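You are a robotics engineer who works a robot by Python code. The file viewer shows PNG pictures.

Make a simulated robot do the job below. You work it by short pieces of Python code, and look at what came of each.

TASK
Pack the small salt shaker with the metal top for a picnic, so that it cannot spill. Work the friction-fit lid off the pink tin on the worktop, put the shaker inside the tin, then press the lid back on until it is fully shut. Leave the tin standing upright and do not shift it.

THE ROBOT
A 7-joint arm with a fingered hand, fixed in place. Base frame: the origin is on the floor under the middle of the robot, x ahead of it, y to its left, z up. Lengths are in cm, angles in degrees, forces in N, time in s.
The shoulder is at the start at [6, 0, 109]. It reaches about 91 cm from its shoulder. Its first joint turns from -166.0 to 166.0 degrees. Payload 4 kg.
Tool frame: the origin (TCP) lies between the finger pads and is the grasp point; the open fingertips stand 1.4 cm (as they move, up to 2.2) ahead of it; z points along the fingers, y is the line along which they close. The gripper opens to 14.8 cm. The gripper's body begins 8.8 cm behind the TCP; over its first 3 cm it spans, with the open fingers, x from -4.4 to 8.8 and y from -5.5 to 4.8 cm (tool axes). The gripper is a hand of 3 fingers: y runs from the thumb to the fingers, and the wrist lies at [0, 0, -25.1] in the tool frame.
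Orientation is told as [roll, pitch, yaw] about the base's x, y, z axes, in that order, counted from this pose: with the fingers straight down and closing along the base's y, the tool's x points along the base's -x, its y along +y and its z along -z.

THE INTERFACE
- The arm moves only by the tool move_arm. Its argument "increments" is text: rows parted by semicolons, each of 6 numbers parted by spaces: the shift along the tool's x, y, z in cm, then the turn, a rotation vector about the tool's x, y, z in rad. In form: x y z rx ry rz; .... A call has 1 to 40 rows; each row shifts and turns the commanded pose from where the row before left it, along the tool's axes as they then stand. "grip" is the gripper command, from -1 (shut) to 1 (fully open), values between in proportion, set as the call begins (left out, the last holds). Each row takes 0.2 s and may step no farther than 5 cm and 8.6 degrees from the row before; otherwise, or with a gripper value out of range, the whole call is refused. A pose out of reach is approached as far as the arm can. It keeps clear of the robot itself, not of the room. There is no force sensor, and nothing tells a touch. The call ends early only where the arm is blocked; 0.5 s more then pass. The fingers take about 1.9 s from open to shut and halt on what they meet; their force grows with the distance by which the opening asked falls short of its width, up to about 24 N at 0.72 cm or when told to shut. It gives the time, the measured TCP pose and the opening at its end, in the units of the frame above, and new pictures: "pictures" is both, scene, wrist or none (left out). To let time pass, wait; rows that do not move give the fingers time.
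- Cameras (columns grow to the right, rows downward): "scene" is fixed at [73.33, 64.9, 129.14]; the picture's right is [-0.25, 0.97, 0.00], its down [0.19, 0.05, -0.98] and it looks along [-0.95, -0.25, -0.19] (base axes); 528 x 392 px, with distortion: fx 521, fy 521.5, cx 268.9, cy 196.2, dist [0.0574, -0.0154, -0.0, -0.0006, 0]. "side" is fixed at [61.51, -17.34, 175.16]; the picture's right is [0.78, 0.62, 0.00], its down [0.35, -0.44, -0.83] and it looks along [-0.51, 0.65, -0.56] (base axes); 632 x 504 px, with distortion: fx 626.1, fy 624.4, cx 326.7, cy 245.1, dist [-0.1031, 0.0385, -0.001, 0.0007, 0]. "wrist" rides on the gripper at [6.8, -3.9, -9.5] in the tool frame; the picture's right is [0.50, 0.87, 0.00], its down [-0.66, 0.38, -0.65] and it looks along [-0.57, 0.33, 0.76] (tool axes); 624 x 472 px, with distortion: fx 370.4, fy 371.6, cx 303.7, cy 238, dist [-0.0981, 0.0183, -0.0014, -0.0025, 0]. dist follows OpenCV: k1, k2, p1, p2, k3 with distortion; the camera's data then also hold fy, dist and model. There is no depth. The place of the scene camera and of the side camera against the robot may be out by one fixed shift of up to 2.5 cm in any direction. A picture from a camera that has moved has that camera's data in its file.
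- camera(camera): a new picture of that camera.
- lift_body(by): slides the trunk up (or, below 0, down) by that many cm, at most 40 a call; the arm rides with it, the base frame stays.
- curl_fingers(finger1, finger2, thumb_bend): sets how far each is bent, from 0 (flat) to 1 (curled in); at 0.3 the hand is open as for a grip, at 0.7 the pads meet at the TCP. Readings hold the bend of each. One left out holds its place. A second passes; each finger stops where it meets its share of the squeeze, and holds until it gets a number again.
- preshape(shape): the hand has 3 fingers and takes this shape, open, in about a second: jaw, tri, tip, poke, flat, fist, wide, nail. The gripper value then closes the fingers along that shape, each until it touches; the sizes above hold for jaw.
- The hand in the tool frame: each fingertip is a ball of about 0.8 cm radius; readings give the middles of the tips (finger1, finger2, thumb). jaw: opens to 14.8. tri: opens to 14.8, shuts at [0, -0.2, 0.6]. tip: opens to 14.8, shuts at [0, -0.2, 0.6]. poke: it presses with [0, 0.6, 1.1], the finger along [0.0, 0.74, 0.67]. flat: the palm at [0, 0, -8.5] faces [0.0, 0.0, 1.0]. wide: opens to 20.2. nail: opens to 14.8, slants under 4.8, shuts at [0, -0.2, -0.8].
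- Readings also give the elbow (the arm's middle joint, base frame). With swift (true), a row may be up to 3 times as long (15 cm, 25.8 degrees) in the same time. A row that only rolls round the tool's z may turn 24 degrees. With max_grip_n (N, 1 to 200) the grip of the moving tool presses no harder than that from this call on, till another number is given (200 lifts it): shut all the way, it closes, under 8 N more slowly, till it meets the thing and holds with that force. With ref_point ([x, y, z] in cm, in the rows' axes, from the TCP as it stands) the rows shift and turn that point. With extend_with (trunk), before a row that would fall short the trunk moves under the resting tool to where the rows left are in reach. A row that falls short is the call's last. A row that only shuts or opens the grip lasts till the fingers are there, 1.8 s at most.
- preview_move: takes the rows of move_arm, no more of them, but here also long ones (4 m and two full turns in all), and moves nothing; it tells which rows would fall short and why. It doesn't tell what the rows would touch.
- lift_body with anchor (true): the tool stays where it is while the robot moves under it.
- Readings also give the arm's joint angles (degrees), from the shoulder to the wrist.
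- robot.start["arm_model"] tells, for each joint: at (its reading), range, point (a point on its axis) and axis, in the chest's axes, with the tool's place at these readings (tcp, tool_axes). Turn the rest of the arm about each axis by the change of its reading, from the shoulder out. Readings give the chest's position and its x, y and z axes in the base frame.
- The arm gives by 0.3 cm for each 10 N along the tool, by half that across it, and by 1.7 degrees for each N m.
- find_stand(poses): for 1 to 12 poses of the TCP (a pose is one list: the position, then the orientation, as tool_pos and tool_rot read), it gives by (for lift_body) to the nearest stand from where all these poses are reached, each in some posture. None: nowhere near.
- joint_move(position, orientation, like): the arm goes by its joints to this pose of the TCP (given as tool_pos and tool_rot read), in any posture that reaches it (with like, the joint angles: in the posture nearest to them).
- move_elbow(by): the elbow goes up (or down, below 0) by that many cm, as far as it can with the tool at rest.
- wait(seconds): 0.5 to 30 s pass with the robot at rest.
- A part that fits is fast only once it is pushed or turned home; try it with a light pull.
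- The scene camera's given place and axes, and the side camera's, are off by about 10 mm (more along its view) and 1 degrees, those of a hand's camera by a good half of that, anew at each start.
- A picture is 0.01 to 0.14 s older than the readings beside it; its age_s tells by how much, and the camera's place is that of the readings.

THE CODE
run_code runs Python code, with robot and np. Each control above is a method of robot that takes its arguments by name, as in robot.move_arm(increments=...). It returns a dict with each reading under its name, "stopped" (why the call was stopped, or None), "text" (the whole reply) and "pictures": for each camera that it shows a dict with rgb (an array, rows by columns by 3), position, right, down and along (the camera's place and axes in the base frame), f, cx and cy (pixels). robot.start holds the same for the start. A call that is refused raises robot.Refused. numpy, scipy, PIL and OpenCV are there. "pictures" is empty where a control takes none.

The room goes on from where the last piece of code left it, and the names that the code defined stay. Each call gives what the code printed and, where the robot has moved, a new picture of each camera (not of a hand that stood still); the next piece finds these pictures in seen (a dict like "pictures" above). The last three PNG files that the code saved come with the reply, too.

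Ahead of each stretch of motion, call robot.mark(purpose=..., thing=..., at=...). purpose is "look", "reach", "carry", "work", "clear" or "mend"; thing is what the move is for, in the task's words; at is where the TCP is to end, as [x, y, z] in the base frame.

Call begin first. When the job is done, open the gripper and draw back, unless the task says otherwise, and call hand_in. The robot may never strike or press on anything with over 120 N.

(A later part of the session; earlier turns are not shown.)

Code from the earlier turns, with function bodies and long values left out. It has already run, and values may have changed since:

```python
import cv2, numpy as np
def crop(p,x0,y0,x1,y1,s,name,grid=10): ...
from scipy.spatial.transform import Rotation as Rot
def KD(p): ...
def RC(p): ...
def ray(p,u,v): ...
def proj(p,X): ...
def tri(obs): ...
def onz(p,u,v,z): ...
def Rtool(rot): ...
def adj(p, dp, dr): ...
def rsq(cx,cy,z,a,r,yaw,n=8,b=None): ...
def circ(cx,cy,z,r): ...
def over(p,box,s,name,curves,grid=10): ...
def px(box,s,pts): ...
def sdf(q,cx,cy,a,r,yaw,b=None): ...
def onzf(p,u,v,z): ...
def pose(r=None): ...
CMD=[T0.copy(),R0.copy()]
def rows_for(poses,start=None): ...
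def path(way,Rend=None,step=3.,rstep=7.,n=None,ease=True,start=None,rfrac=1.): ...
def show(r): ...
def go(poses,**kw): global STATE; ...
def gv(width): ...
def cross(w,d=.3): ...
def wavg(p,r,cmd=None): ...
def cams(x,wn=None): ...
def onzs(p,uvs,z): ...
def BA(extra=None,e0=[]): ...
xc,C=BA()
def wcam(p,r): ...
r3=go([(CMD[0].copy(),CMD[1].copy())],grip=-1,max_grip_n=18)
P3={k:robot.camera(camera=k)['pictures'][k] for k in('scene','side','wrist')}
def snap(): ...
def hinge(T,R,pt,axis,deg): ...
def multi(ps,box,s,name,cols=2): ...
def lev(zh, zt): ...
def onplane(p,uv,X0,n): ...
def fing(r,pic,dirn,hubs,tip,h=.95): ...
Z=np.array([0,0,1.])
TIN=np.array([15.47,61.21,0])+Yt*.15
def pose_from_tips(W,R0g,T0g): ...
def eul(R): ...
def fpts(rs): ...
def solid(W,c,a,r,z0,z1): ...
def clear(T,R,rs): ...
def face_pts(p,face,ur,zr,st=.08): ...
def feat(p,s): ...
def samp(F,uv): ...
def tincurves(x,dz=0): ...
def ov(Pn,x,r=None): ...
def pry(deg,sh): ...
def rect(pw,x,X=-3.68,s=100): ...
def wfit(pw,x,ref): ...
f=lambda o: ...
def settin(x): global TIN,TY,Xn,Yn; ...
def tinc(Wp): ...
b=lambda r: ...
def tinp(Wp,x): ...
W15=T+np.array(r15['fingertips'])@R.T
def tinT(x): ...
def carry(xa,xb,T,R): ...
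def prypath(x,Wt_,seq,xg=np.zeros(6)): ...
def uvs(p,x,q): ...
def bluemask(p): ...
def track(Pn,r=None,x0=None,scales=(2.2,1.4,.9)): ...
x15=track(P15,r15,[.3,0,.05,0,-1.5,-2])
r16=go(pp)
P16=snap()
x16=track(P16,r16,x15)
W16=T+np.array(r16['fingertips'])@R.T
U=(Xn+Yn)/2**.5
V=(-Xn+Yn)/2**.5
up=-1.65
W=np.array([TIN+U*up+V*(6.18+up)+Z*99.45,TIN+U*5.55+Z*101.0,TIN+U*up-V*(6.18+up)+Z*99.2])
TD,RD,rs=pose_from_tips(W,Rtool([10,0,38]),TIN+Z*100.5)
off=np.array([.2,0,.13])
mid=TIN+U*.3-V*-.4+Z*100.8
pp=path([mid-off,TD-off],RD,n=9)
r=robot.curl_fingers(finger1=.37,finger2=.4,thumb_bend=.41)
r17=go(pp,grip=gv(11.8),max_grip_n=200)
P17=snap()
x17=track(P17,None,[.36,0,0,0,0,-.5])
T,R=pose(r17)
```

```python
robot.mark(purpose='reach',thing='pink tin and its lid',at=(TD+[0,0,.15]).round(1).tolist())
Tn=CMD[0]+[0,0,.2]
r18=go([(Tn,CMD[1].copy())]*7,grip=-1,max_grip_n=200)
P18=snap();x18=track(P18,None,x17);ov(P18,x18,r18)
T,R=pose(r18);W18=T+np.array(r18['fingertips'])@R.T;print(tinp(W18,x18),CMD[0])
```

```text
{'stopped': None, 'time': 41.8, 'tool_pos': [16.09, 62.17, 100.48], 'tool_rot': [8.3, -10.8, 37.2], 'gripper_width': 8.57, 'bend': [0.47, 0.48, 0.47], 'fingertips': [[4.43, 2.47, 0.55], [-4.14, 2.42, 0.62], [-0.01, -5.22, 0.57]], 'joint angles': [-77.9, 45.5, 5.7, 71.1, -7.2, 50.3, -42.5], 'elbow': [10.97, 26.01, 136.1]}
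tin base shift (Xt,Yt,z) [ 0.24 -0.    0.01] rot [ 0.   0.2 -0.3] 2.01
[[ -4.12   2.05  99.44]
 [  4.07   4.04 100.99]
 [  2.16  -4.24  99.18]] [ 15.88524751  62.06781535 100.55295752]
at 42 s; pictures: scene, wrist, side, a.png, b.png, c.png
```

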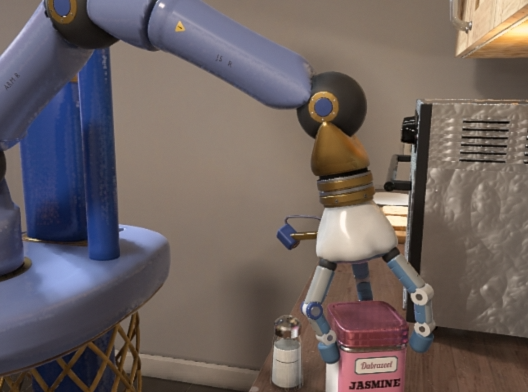

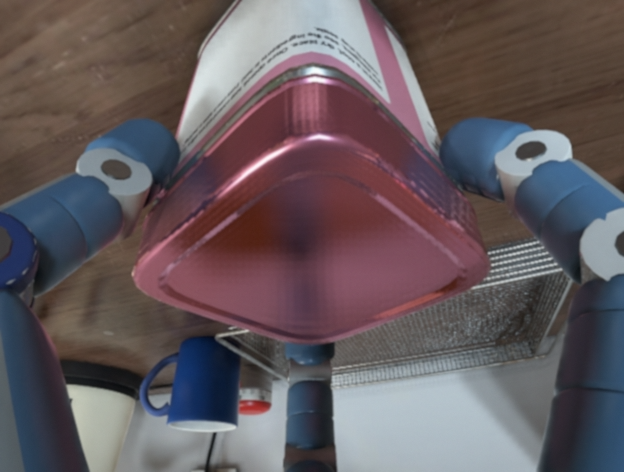

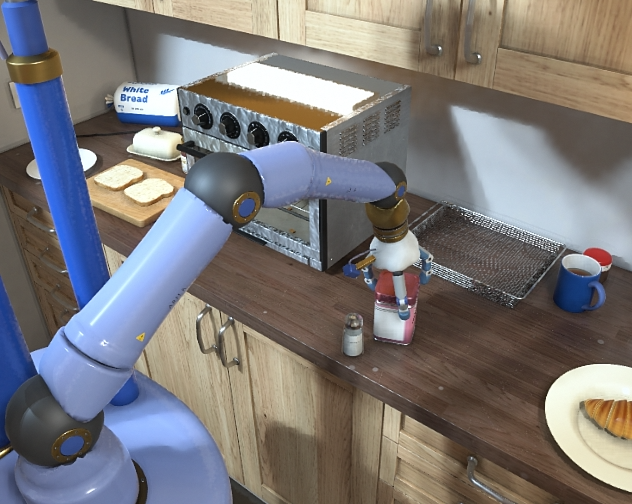

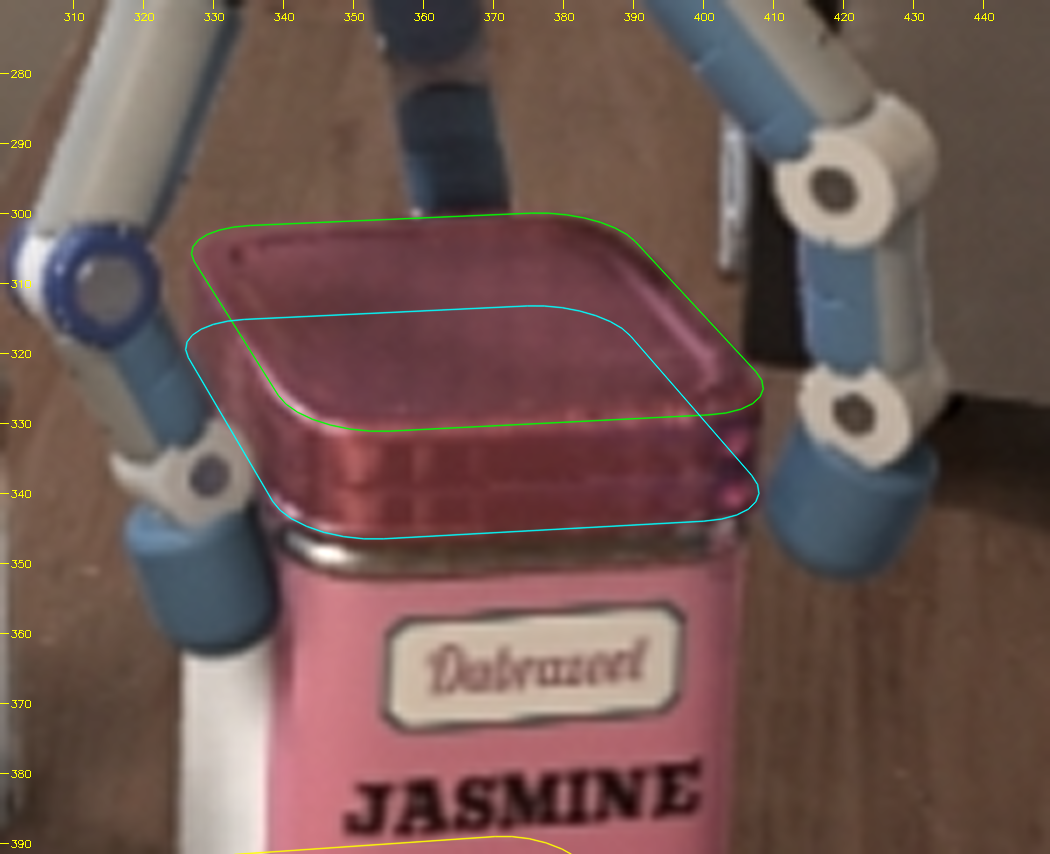

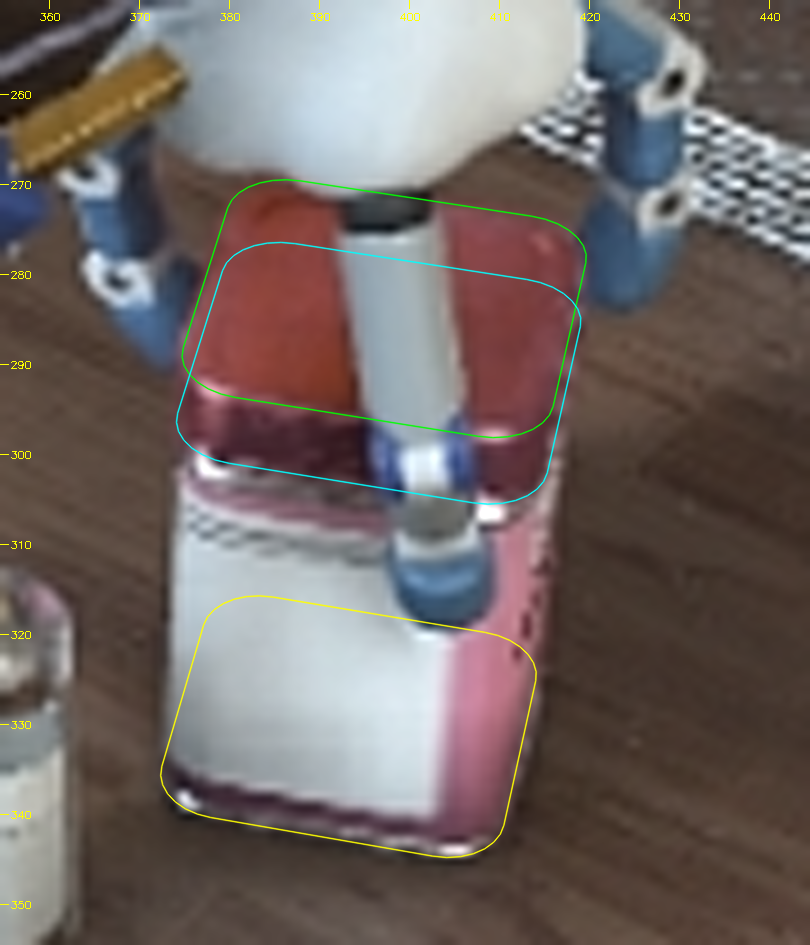

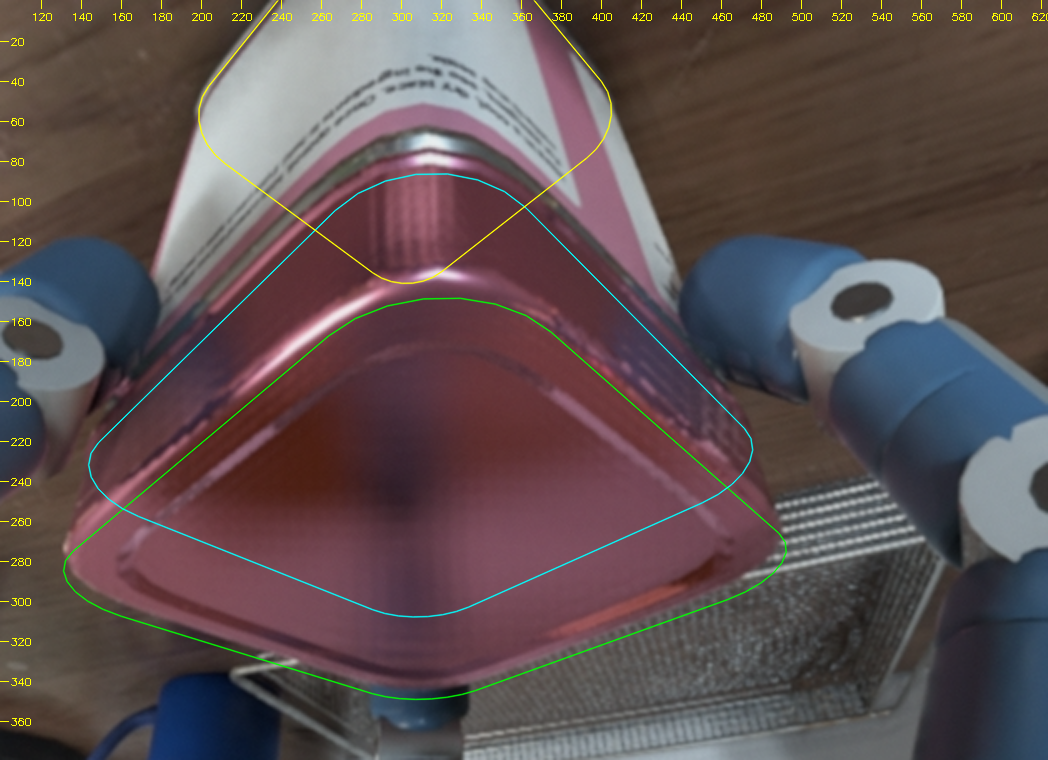

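```python
def vis(a,b,x,hw=3.75):
    X=tri([(C['sc0'],*a),(C['sd0'],*b)])[0];q=tinp(X,x)[0]
    return q,round(float(sdf(q,0,0,hw,1.3,0)[0]),2),round(float(sdf(q,0,0,hw,.01,0)[0]),2)
z6=np.zeros(6)
print('P3 f2',vis((409.3,335.7),(423,279),z6));print('P3 th',vis((321.5,319),(391.3,300.7),z6));print('P3 f1',vis((378,297),(373.5,271.2),z6))
print('P18 f2',vis((419.7,341.7),(424.2,278.8),x18));print('P18 th',vis((329.3,353),(403.6,313.8),x18,3.63))
T,R=pose(r3);print(tinp(T+np.array(r3['fingertips'])@R.T,z6))
multi([P3['scene'],P18['scene']],(385,305,440,365),13,'a.png');multi([P3['side'],P18['side']],(400,255,440,295),18,'b.png')
```

```text
P3 f2 (array([  4.59,   3.11, 102.38]), 0.94, 0.84)
P3 th (array([ -0.03,  -4.88, 102.55]), 1.13, 1.13)
P3 f1 (array([ -4.75,   3.2 , 102.59]), 1.12, 1.0)
P18 f2 (array([  4.45,   4.22, 101.71]), 1.37, 0.85)
P18 th (array([ 2.06, -4.55, 99.76]), 0.92, 0.92)
[[ -4.22   3.03 102.05]
 [  4.36   2.97 101.98]
 [  0.02  -4.55 102.01]]
at 42 s; pictures: a.png, t.png, b.png
```

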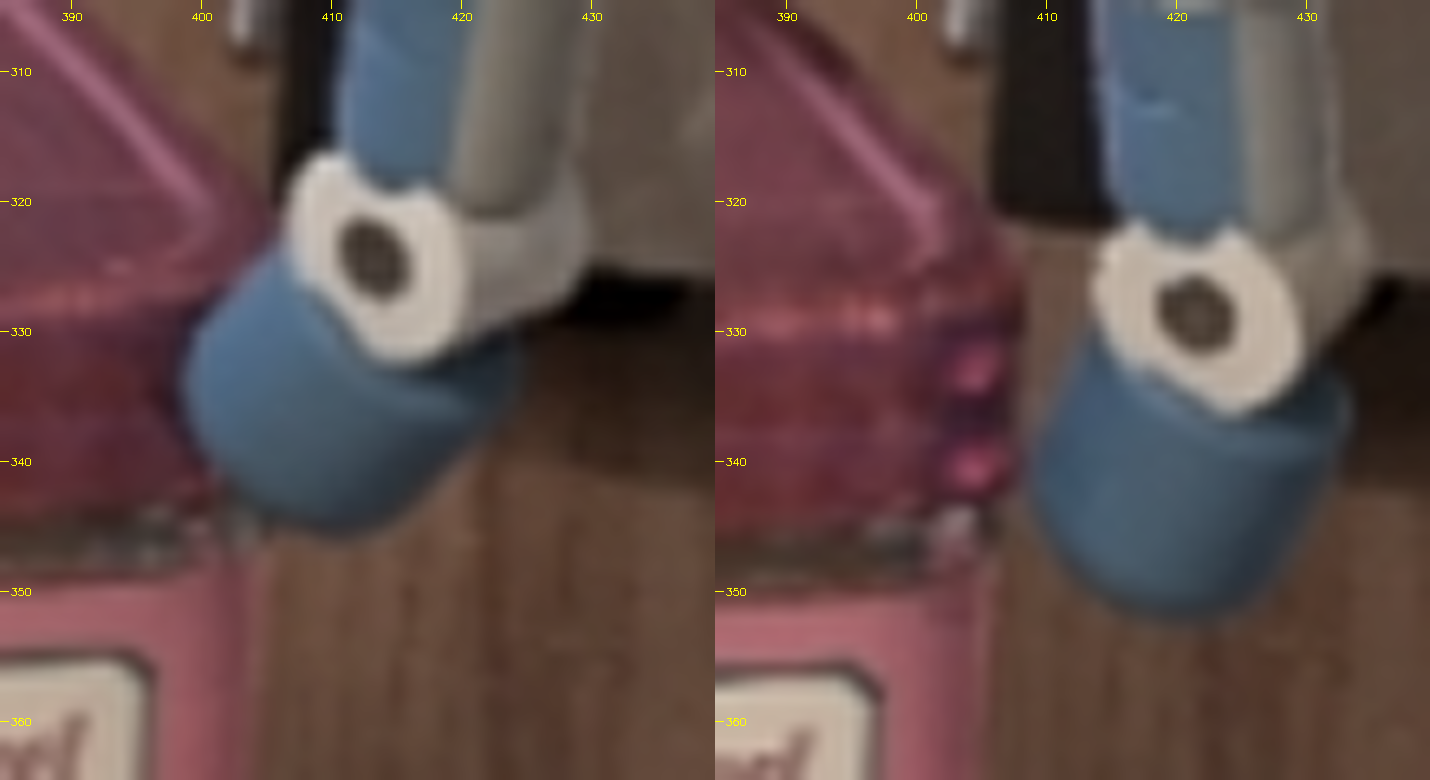

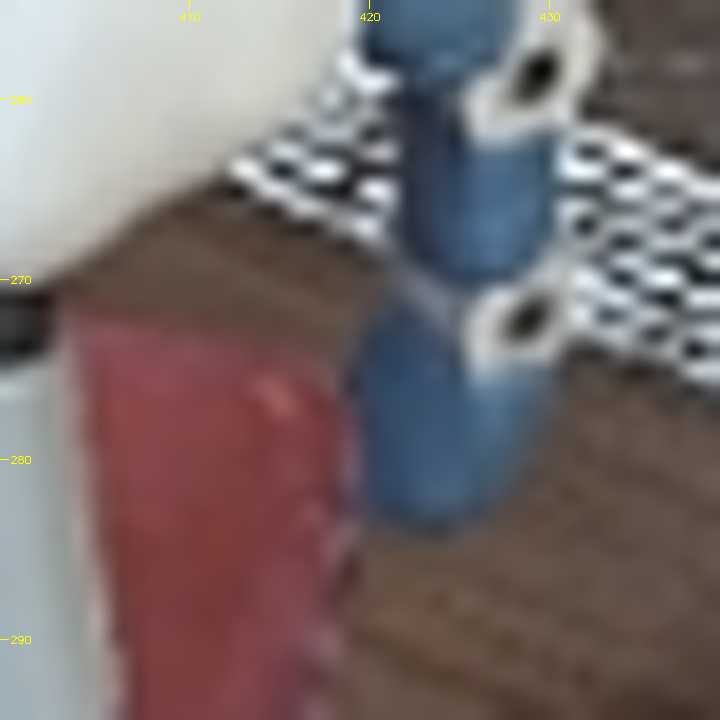

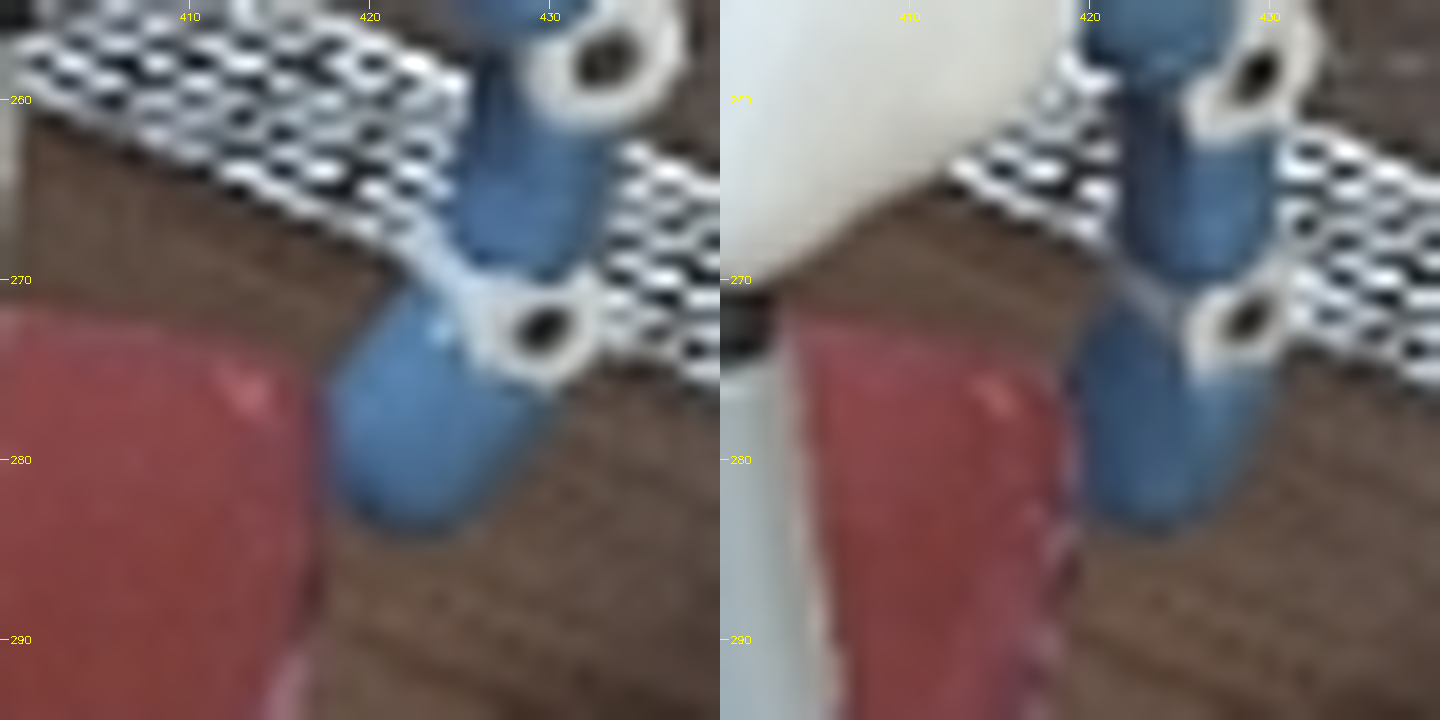

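```python
settin(x18);U=(Xn+Yn)/2**.5;V=(-Xn+Yn)/2**.5
Tb,Rb=CMD[0].copy(),CMD[1].copy();pv=(W18[0]+W18[2])/2-(pose()[0]-Tb)
def pryd(z,d):
    Q=Rot.from_rotvec(-V*np.radians(d)).as_matrix();return pv+Q@(Tb-pv)-Z*z,Q@Rb
pp=[pryd(*a) for a in((.22,.3),(.42,1.2),(.52,2.5),(.55,4),(.55,5.5),(.55,7),(.55,8.3))]
print(pp[-1][0]+pp[-1][1]@[6.8,-3.9,-9.5])
robot.mark(purpose='work',thing='lid of the pink tin',at=pp[-1][0].round(1).tolist())
r19=go(pp);print(pp[-1][0],eul(pp[-1][1]))
P19=snap();x19=track(P19,None,x18);ov(P19,x19,r19)
T,R=pose(r19);W19=T+np.array(r19['fingertips'])@R.T;print(tinp(W19,x19))
```

```text
[ 11.9947649   51.82453117 106.32063036]
{'stopped': None, 'time': 43.7, 'tool_pos': [15.98, 61.77, 100.71], 'tool_rot': [12.0, -16.6, 36.4], 'gripper_width': 7.96, 'bend': [0.47, 0.5, 0.47], 'fingertips': [[4.32, 2.59, 0.48], [-4.14, 1.94, 0.56], [0.06, -4.92, 0.45]], 'joint angles': [-79.3, 40.7, 4.1, 81.5, -9.4, 38.1, -39.9], 'elbow': [10.17, 24.13, 138.62]}
[ 15.81428524  61.8898088  100.33719901] [ 12.44532168 -17.61170819  36.26831276]
tin base shift (Xt,Yt,z) [0.26 0.08 0.16] rot [ 1.  -1.6  0. ] 1.71
[[ -3.99   2.02  99.46]
 [  4.17   3.25 101.43]
 [  2.04  -4.16  99.15]]
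at 44 s; pictures: scene, wrist, side, a.png, b.png, c.png
```

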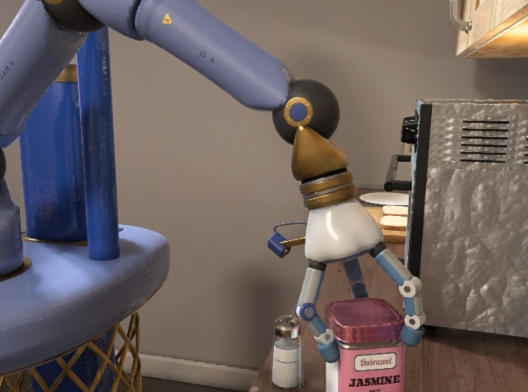

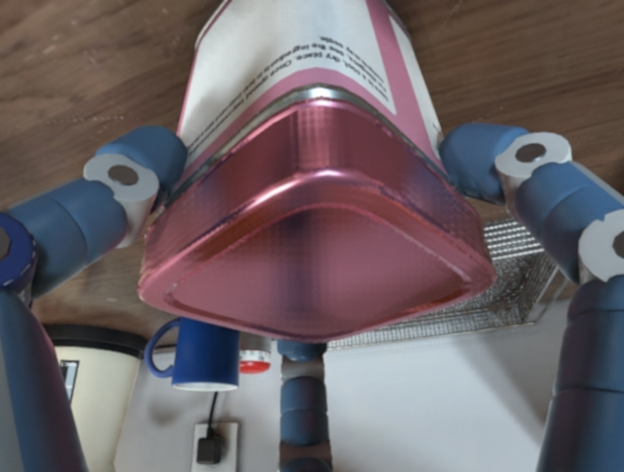

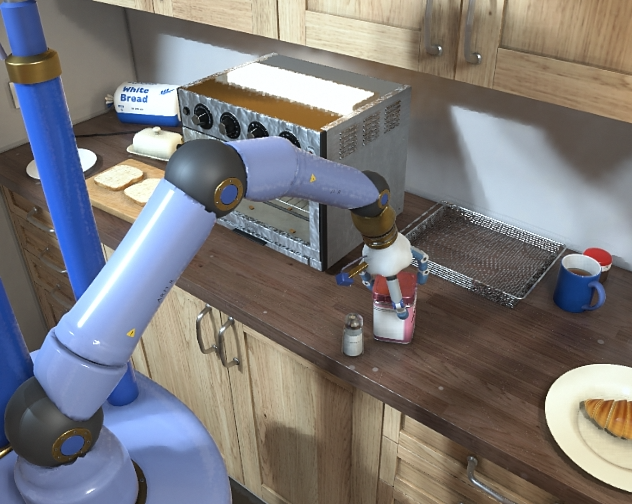

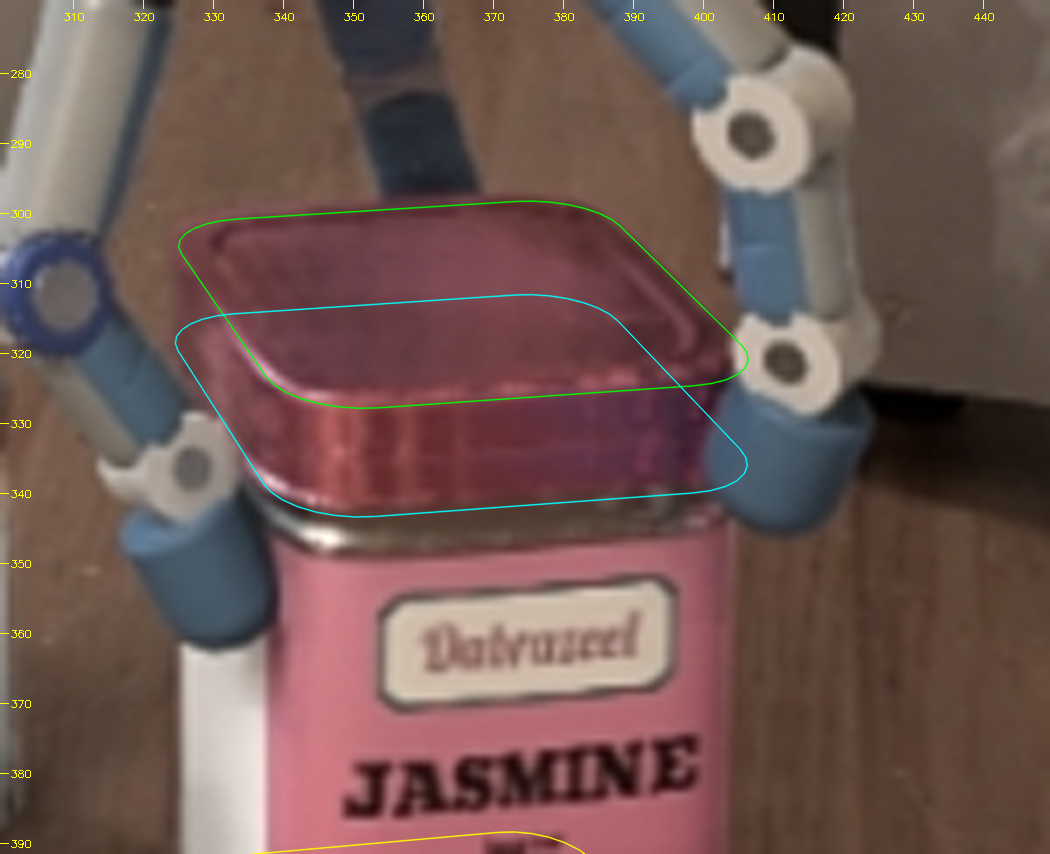

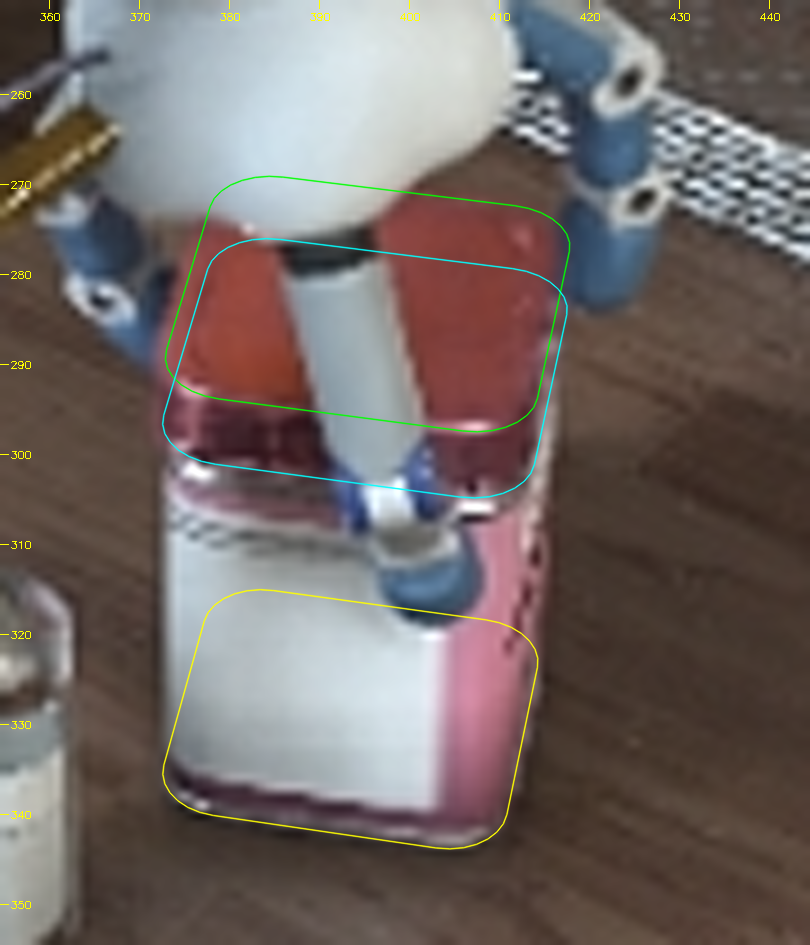

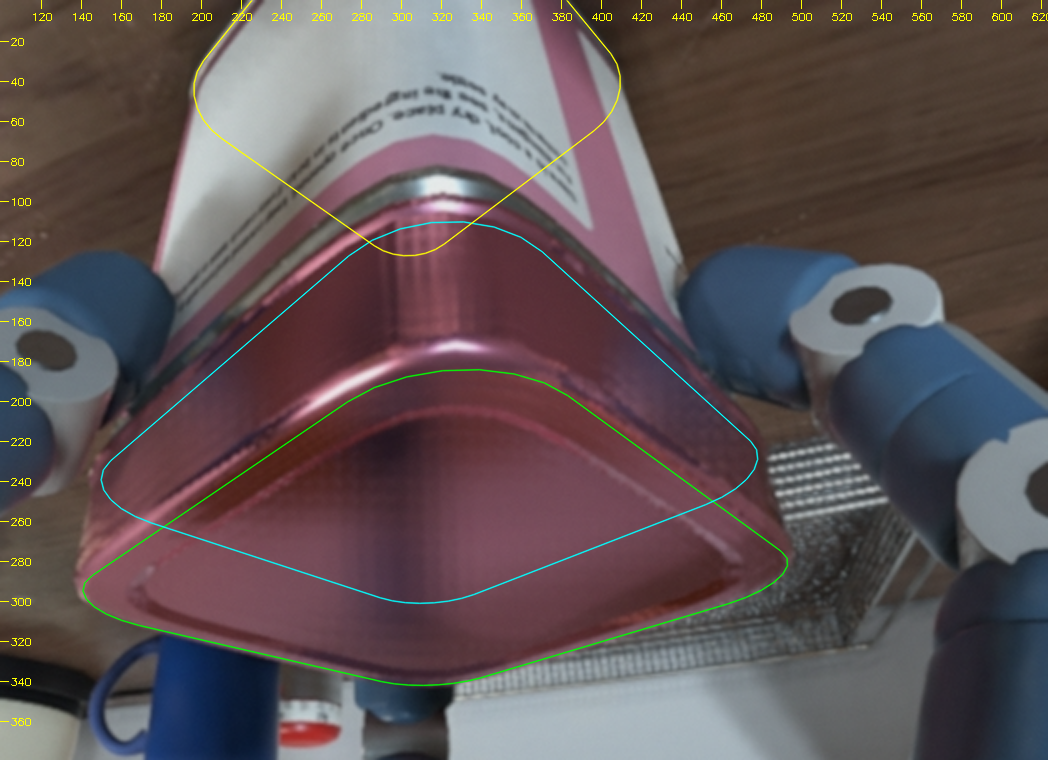

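```python
multi([P18['scene'],P19['scene']],(318,290,428,372),8,'a.png')
multi([P18['wrist'],P19['wrist']],(120,30,510,350),2.2,'b.png')
```

```text
at 44 s; pictures: a.png, t.png, b.png
```

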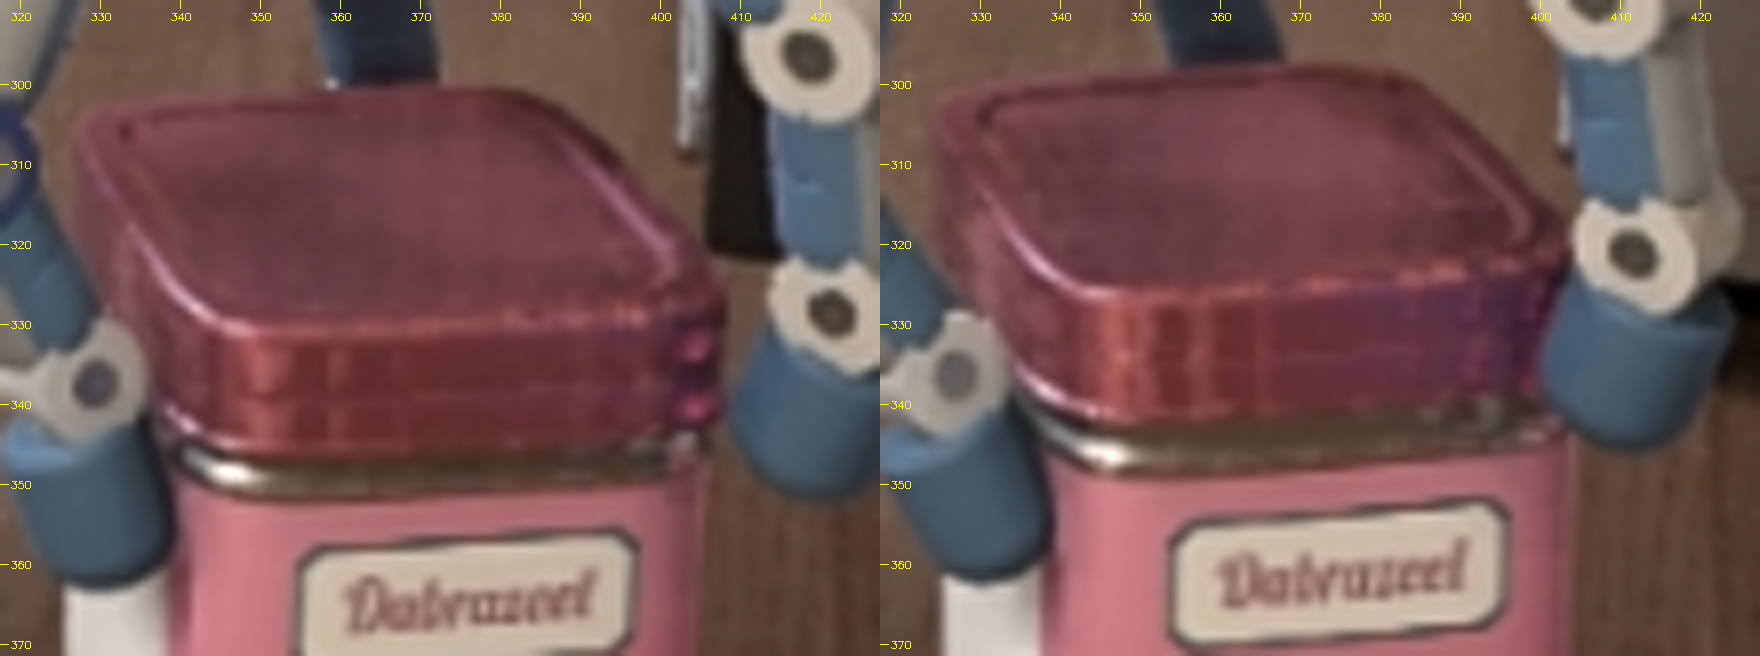

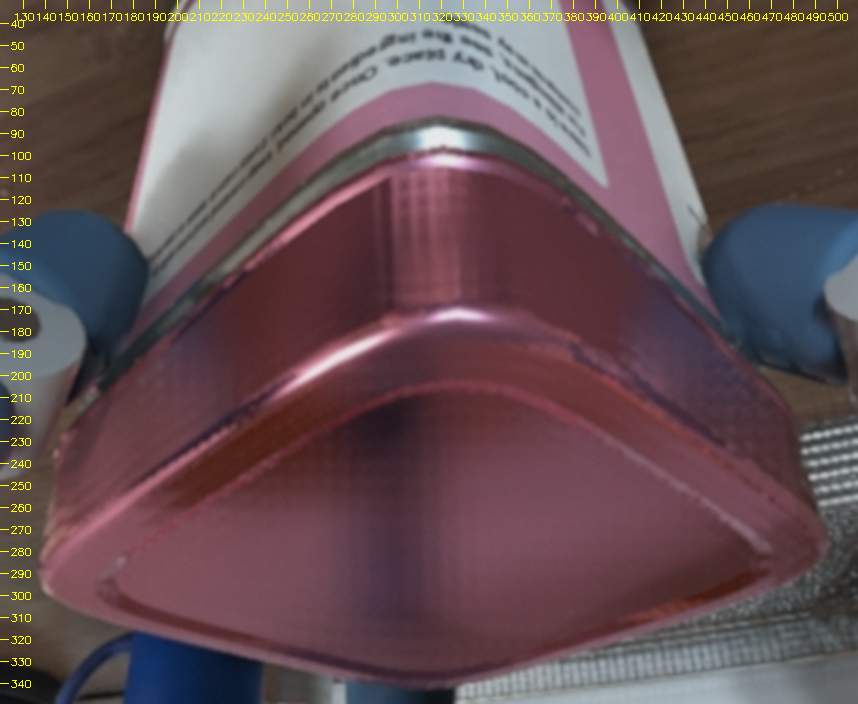

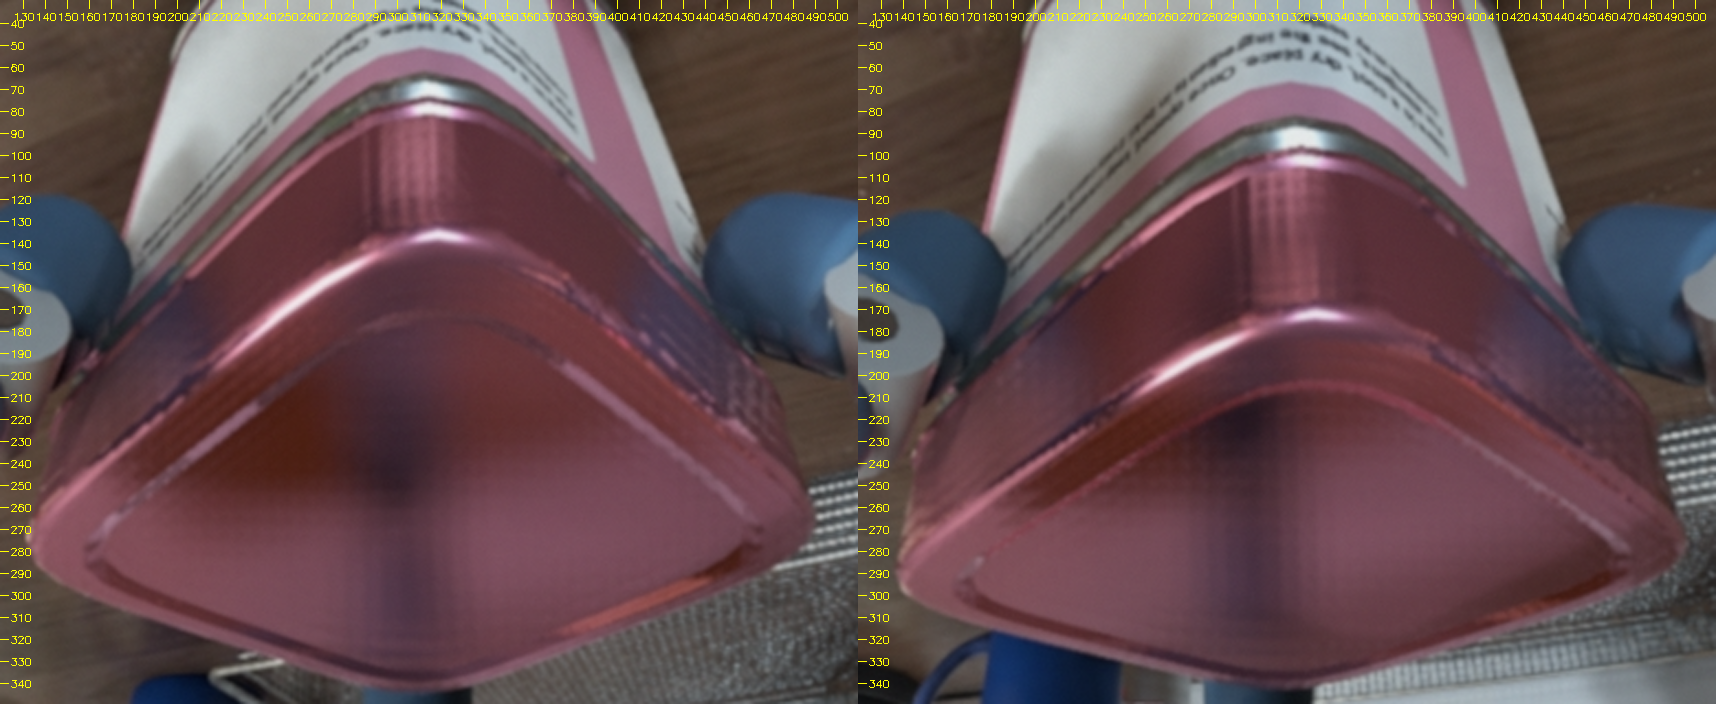

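```python
settin([.26,.05,0,0,0,0])
Rl=Rtool([0,0,23.6]);G2=TIN+Yn*.5+Z*102.65;off=np.array([.16,.1,0.])
s0=[(CMD[0]+[0,0,z],CMD[1].copy()) for z in(.15,.3,.35)]
pp=path([G2-off],Rl,n=7,start=list(s0[-1]))
for T,R in s0[-1:]+pp: print(T.round(1),clear(T+off,R,[6.7]*3).min(1))
robot.mark(purpose='reach',thing='lid of the pink tin',at=G2.round(1).tolist())
r20=go(s0+pp,grip=gv(11.8))
P20=snap();x20=track(P20,None,[.26,.05,0,0,0,0]);ov(P20,x20,r20)
T,R=pose(r20);print(tinp(T+np.array(r20['fingertips'])@R.T,x20),tinp(T,x20))
```

```text
[ 15.8  61.9 100.7] [1.24 1.48 1.24]
[ 15.8  61.9 100.8] [1.28 1.52 1.31]
[ 15.7  61.9 101.1] [1.35 1.58 1.43]
[ 15.6  61.8 101.5] [1.42 1.62 1.55]
[ 15.5  61.8 101.9] [1.38 1.64 1.57]
[ 15.4  61.8 102.2] [1.45 1.62 1.6 ]
[ 15.4  61.7 102.5] [1.5  1.57 1.64]
[ 15.3  61.7 102.6] [1.53 1.53 1.65]
{'stopped': None, 'time': 46.2, 'tool_pos': [15.51, 61.77, 102.83], 'tool_rot': [0.1, 0.2, 23.3], 'gripper_width': 11.68, 'bend': [0.38, 0.38, 0.39], 'fingertips': [[5.81, 3.38, 0.63], [-5.84, 3.44, 0.61], [0.03, -6.78, 0.56]], 'joint angles': [-79.6, 56.4, 4.0, 45.1, -3.1, 78.5, -30.9], 'elbow': [11.26, 29.6, 130.71]}
tin base shift (Xt,Yt,z) [ 0.25  0.23 -0.02] rot [ 0.  -0.3  1.1] 1.86
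[[ -5.66   3.79 102.27]
 [  5.99   3.57 102.2 ]
 [ -0.12  -6.51 102.29]] [[  0.07   0.27 102.85]]
at 46 s; pictures: scene, wrist, side, a.png, b.png, c.png
```

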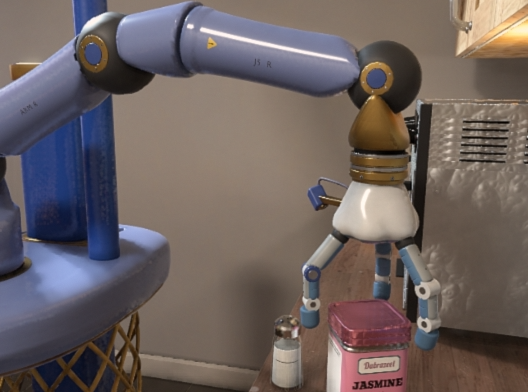

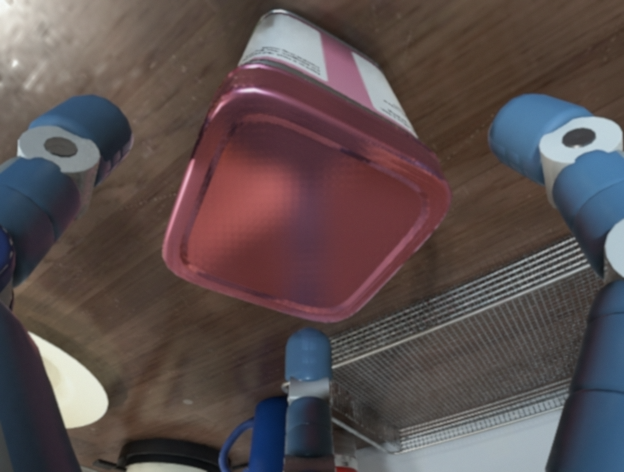

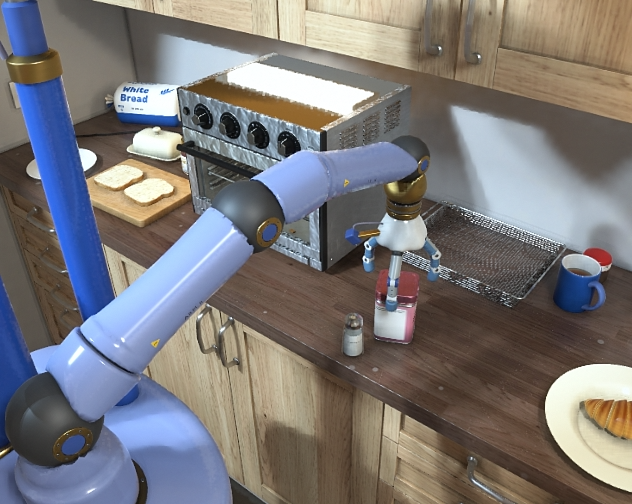

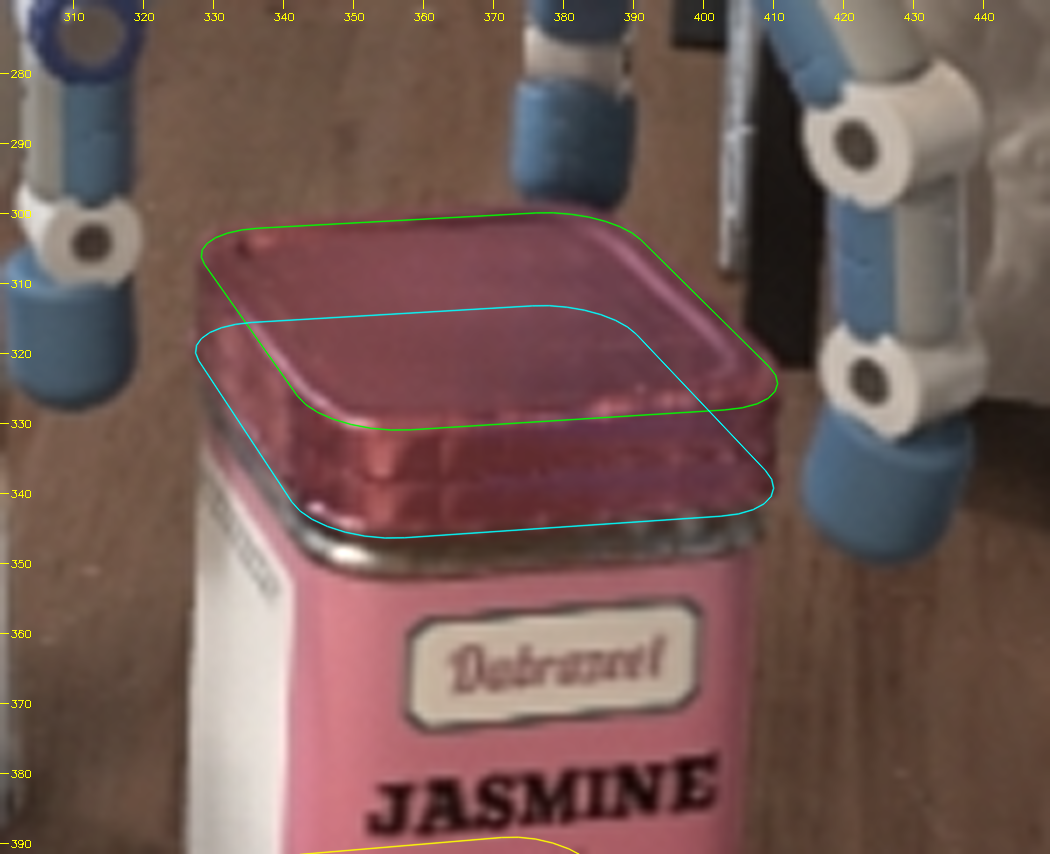

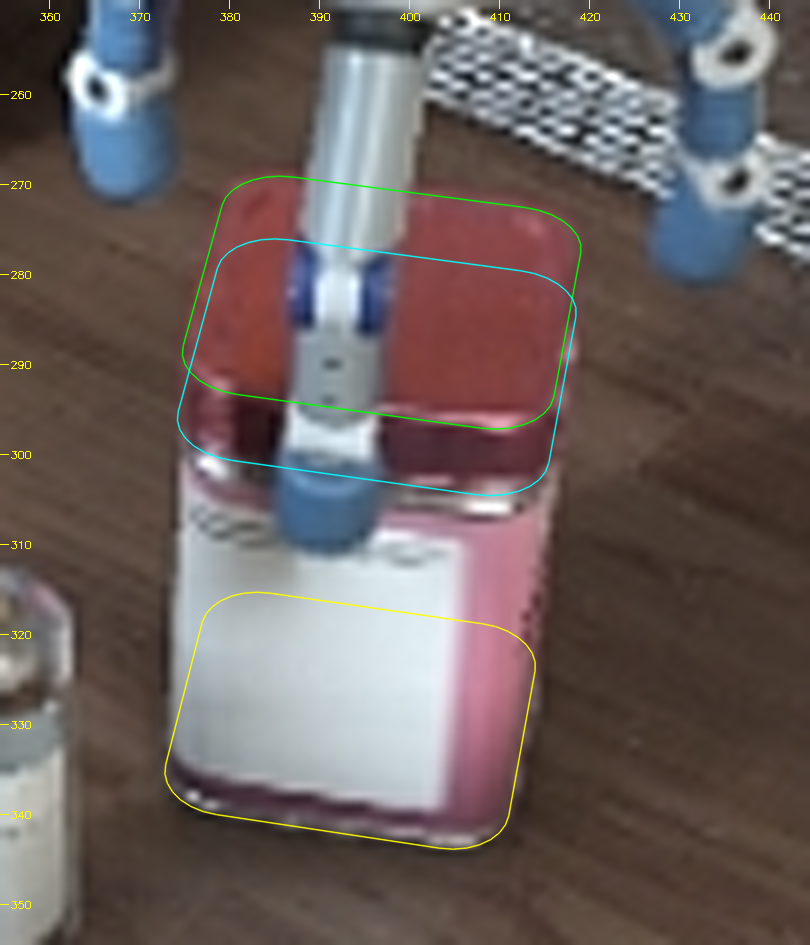

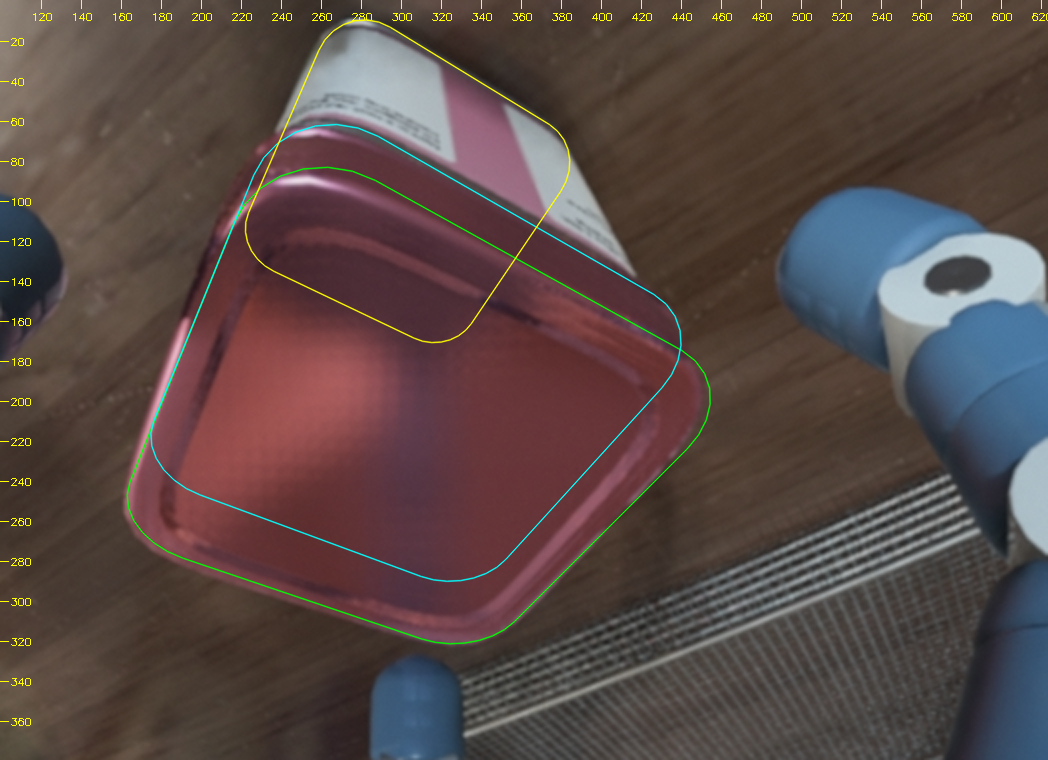

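```python
settin(x20);Rl=Rtool([0,0,23.6+1.2])
Tn=CMD[0]+Yn*.2-Xn*.07-Z*.1
robot.mark(purpose='reach',thing='lid of the pink tin',at=Tn.round(1).tolist())
r21=go([(Tn,Rl)]*7,grip=-1,max_grip_n=12)
P21=snap();G3=CMD[0].copy()
robot.mark(purpose='work',thing='lid of the pink tin',at=(G3+[0,0,.7]).round(1).tolist())
r22=go(path([G3+[0,0,.7]],n=4,ease=False))
P22=snap();x22=track(P22,None,x20);ov(P22,x22,r22)
```

```text
{'stopped': None, 'time': 48.1, 'tool_pos': [15.49, 62.09, 102.68], 'tool_rot': [0.3, 0.2, 24.6], 'gripper_width': 8.63, 'bend': [0.48, 0.48, 0.46], 'fingertips': [[4.27, 2.43, 0.6], [-4.4, 2.42, 0.54], [-0.02, -5.36, 0.65]], 'joint angles': [-79.7, 57.3, 4.2, 43.6, -3.4, 79.1, -32.1], 'elbow': [11.28, 29.89, 130.3]}
{'stopped': None, 'time': 49.2, 'tool_pos': [15.39, 61.98, 103.4], 'tool_rot': [0.3, 0.2, 24.6], 'gripper_width': 8.62, 'bend': [0.48, 0.48, 0.46], 'fingertips': [[4.27, 2.43, 0.6], [-4.4, 2.42, 0.54], [-0.02, -5.36, 0.65]], 'joint angles': [-79.7, 57.0, 4.2, 42.9, -3.4, 80.1, -32.1], 'elbow': [11.27, 29.8, 130.43]}
tin base shift (Xt,Yt,z) [ 0.23  0.23 -0.  ] rot [ 0.2 -0.   1.4] 1.08
at 49 s; pictures: scene, wrist, side, a.png, b.png, c.png
```

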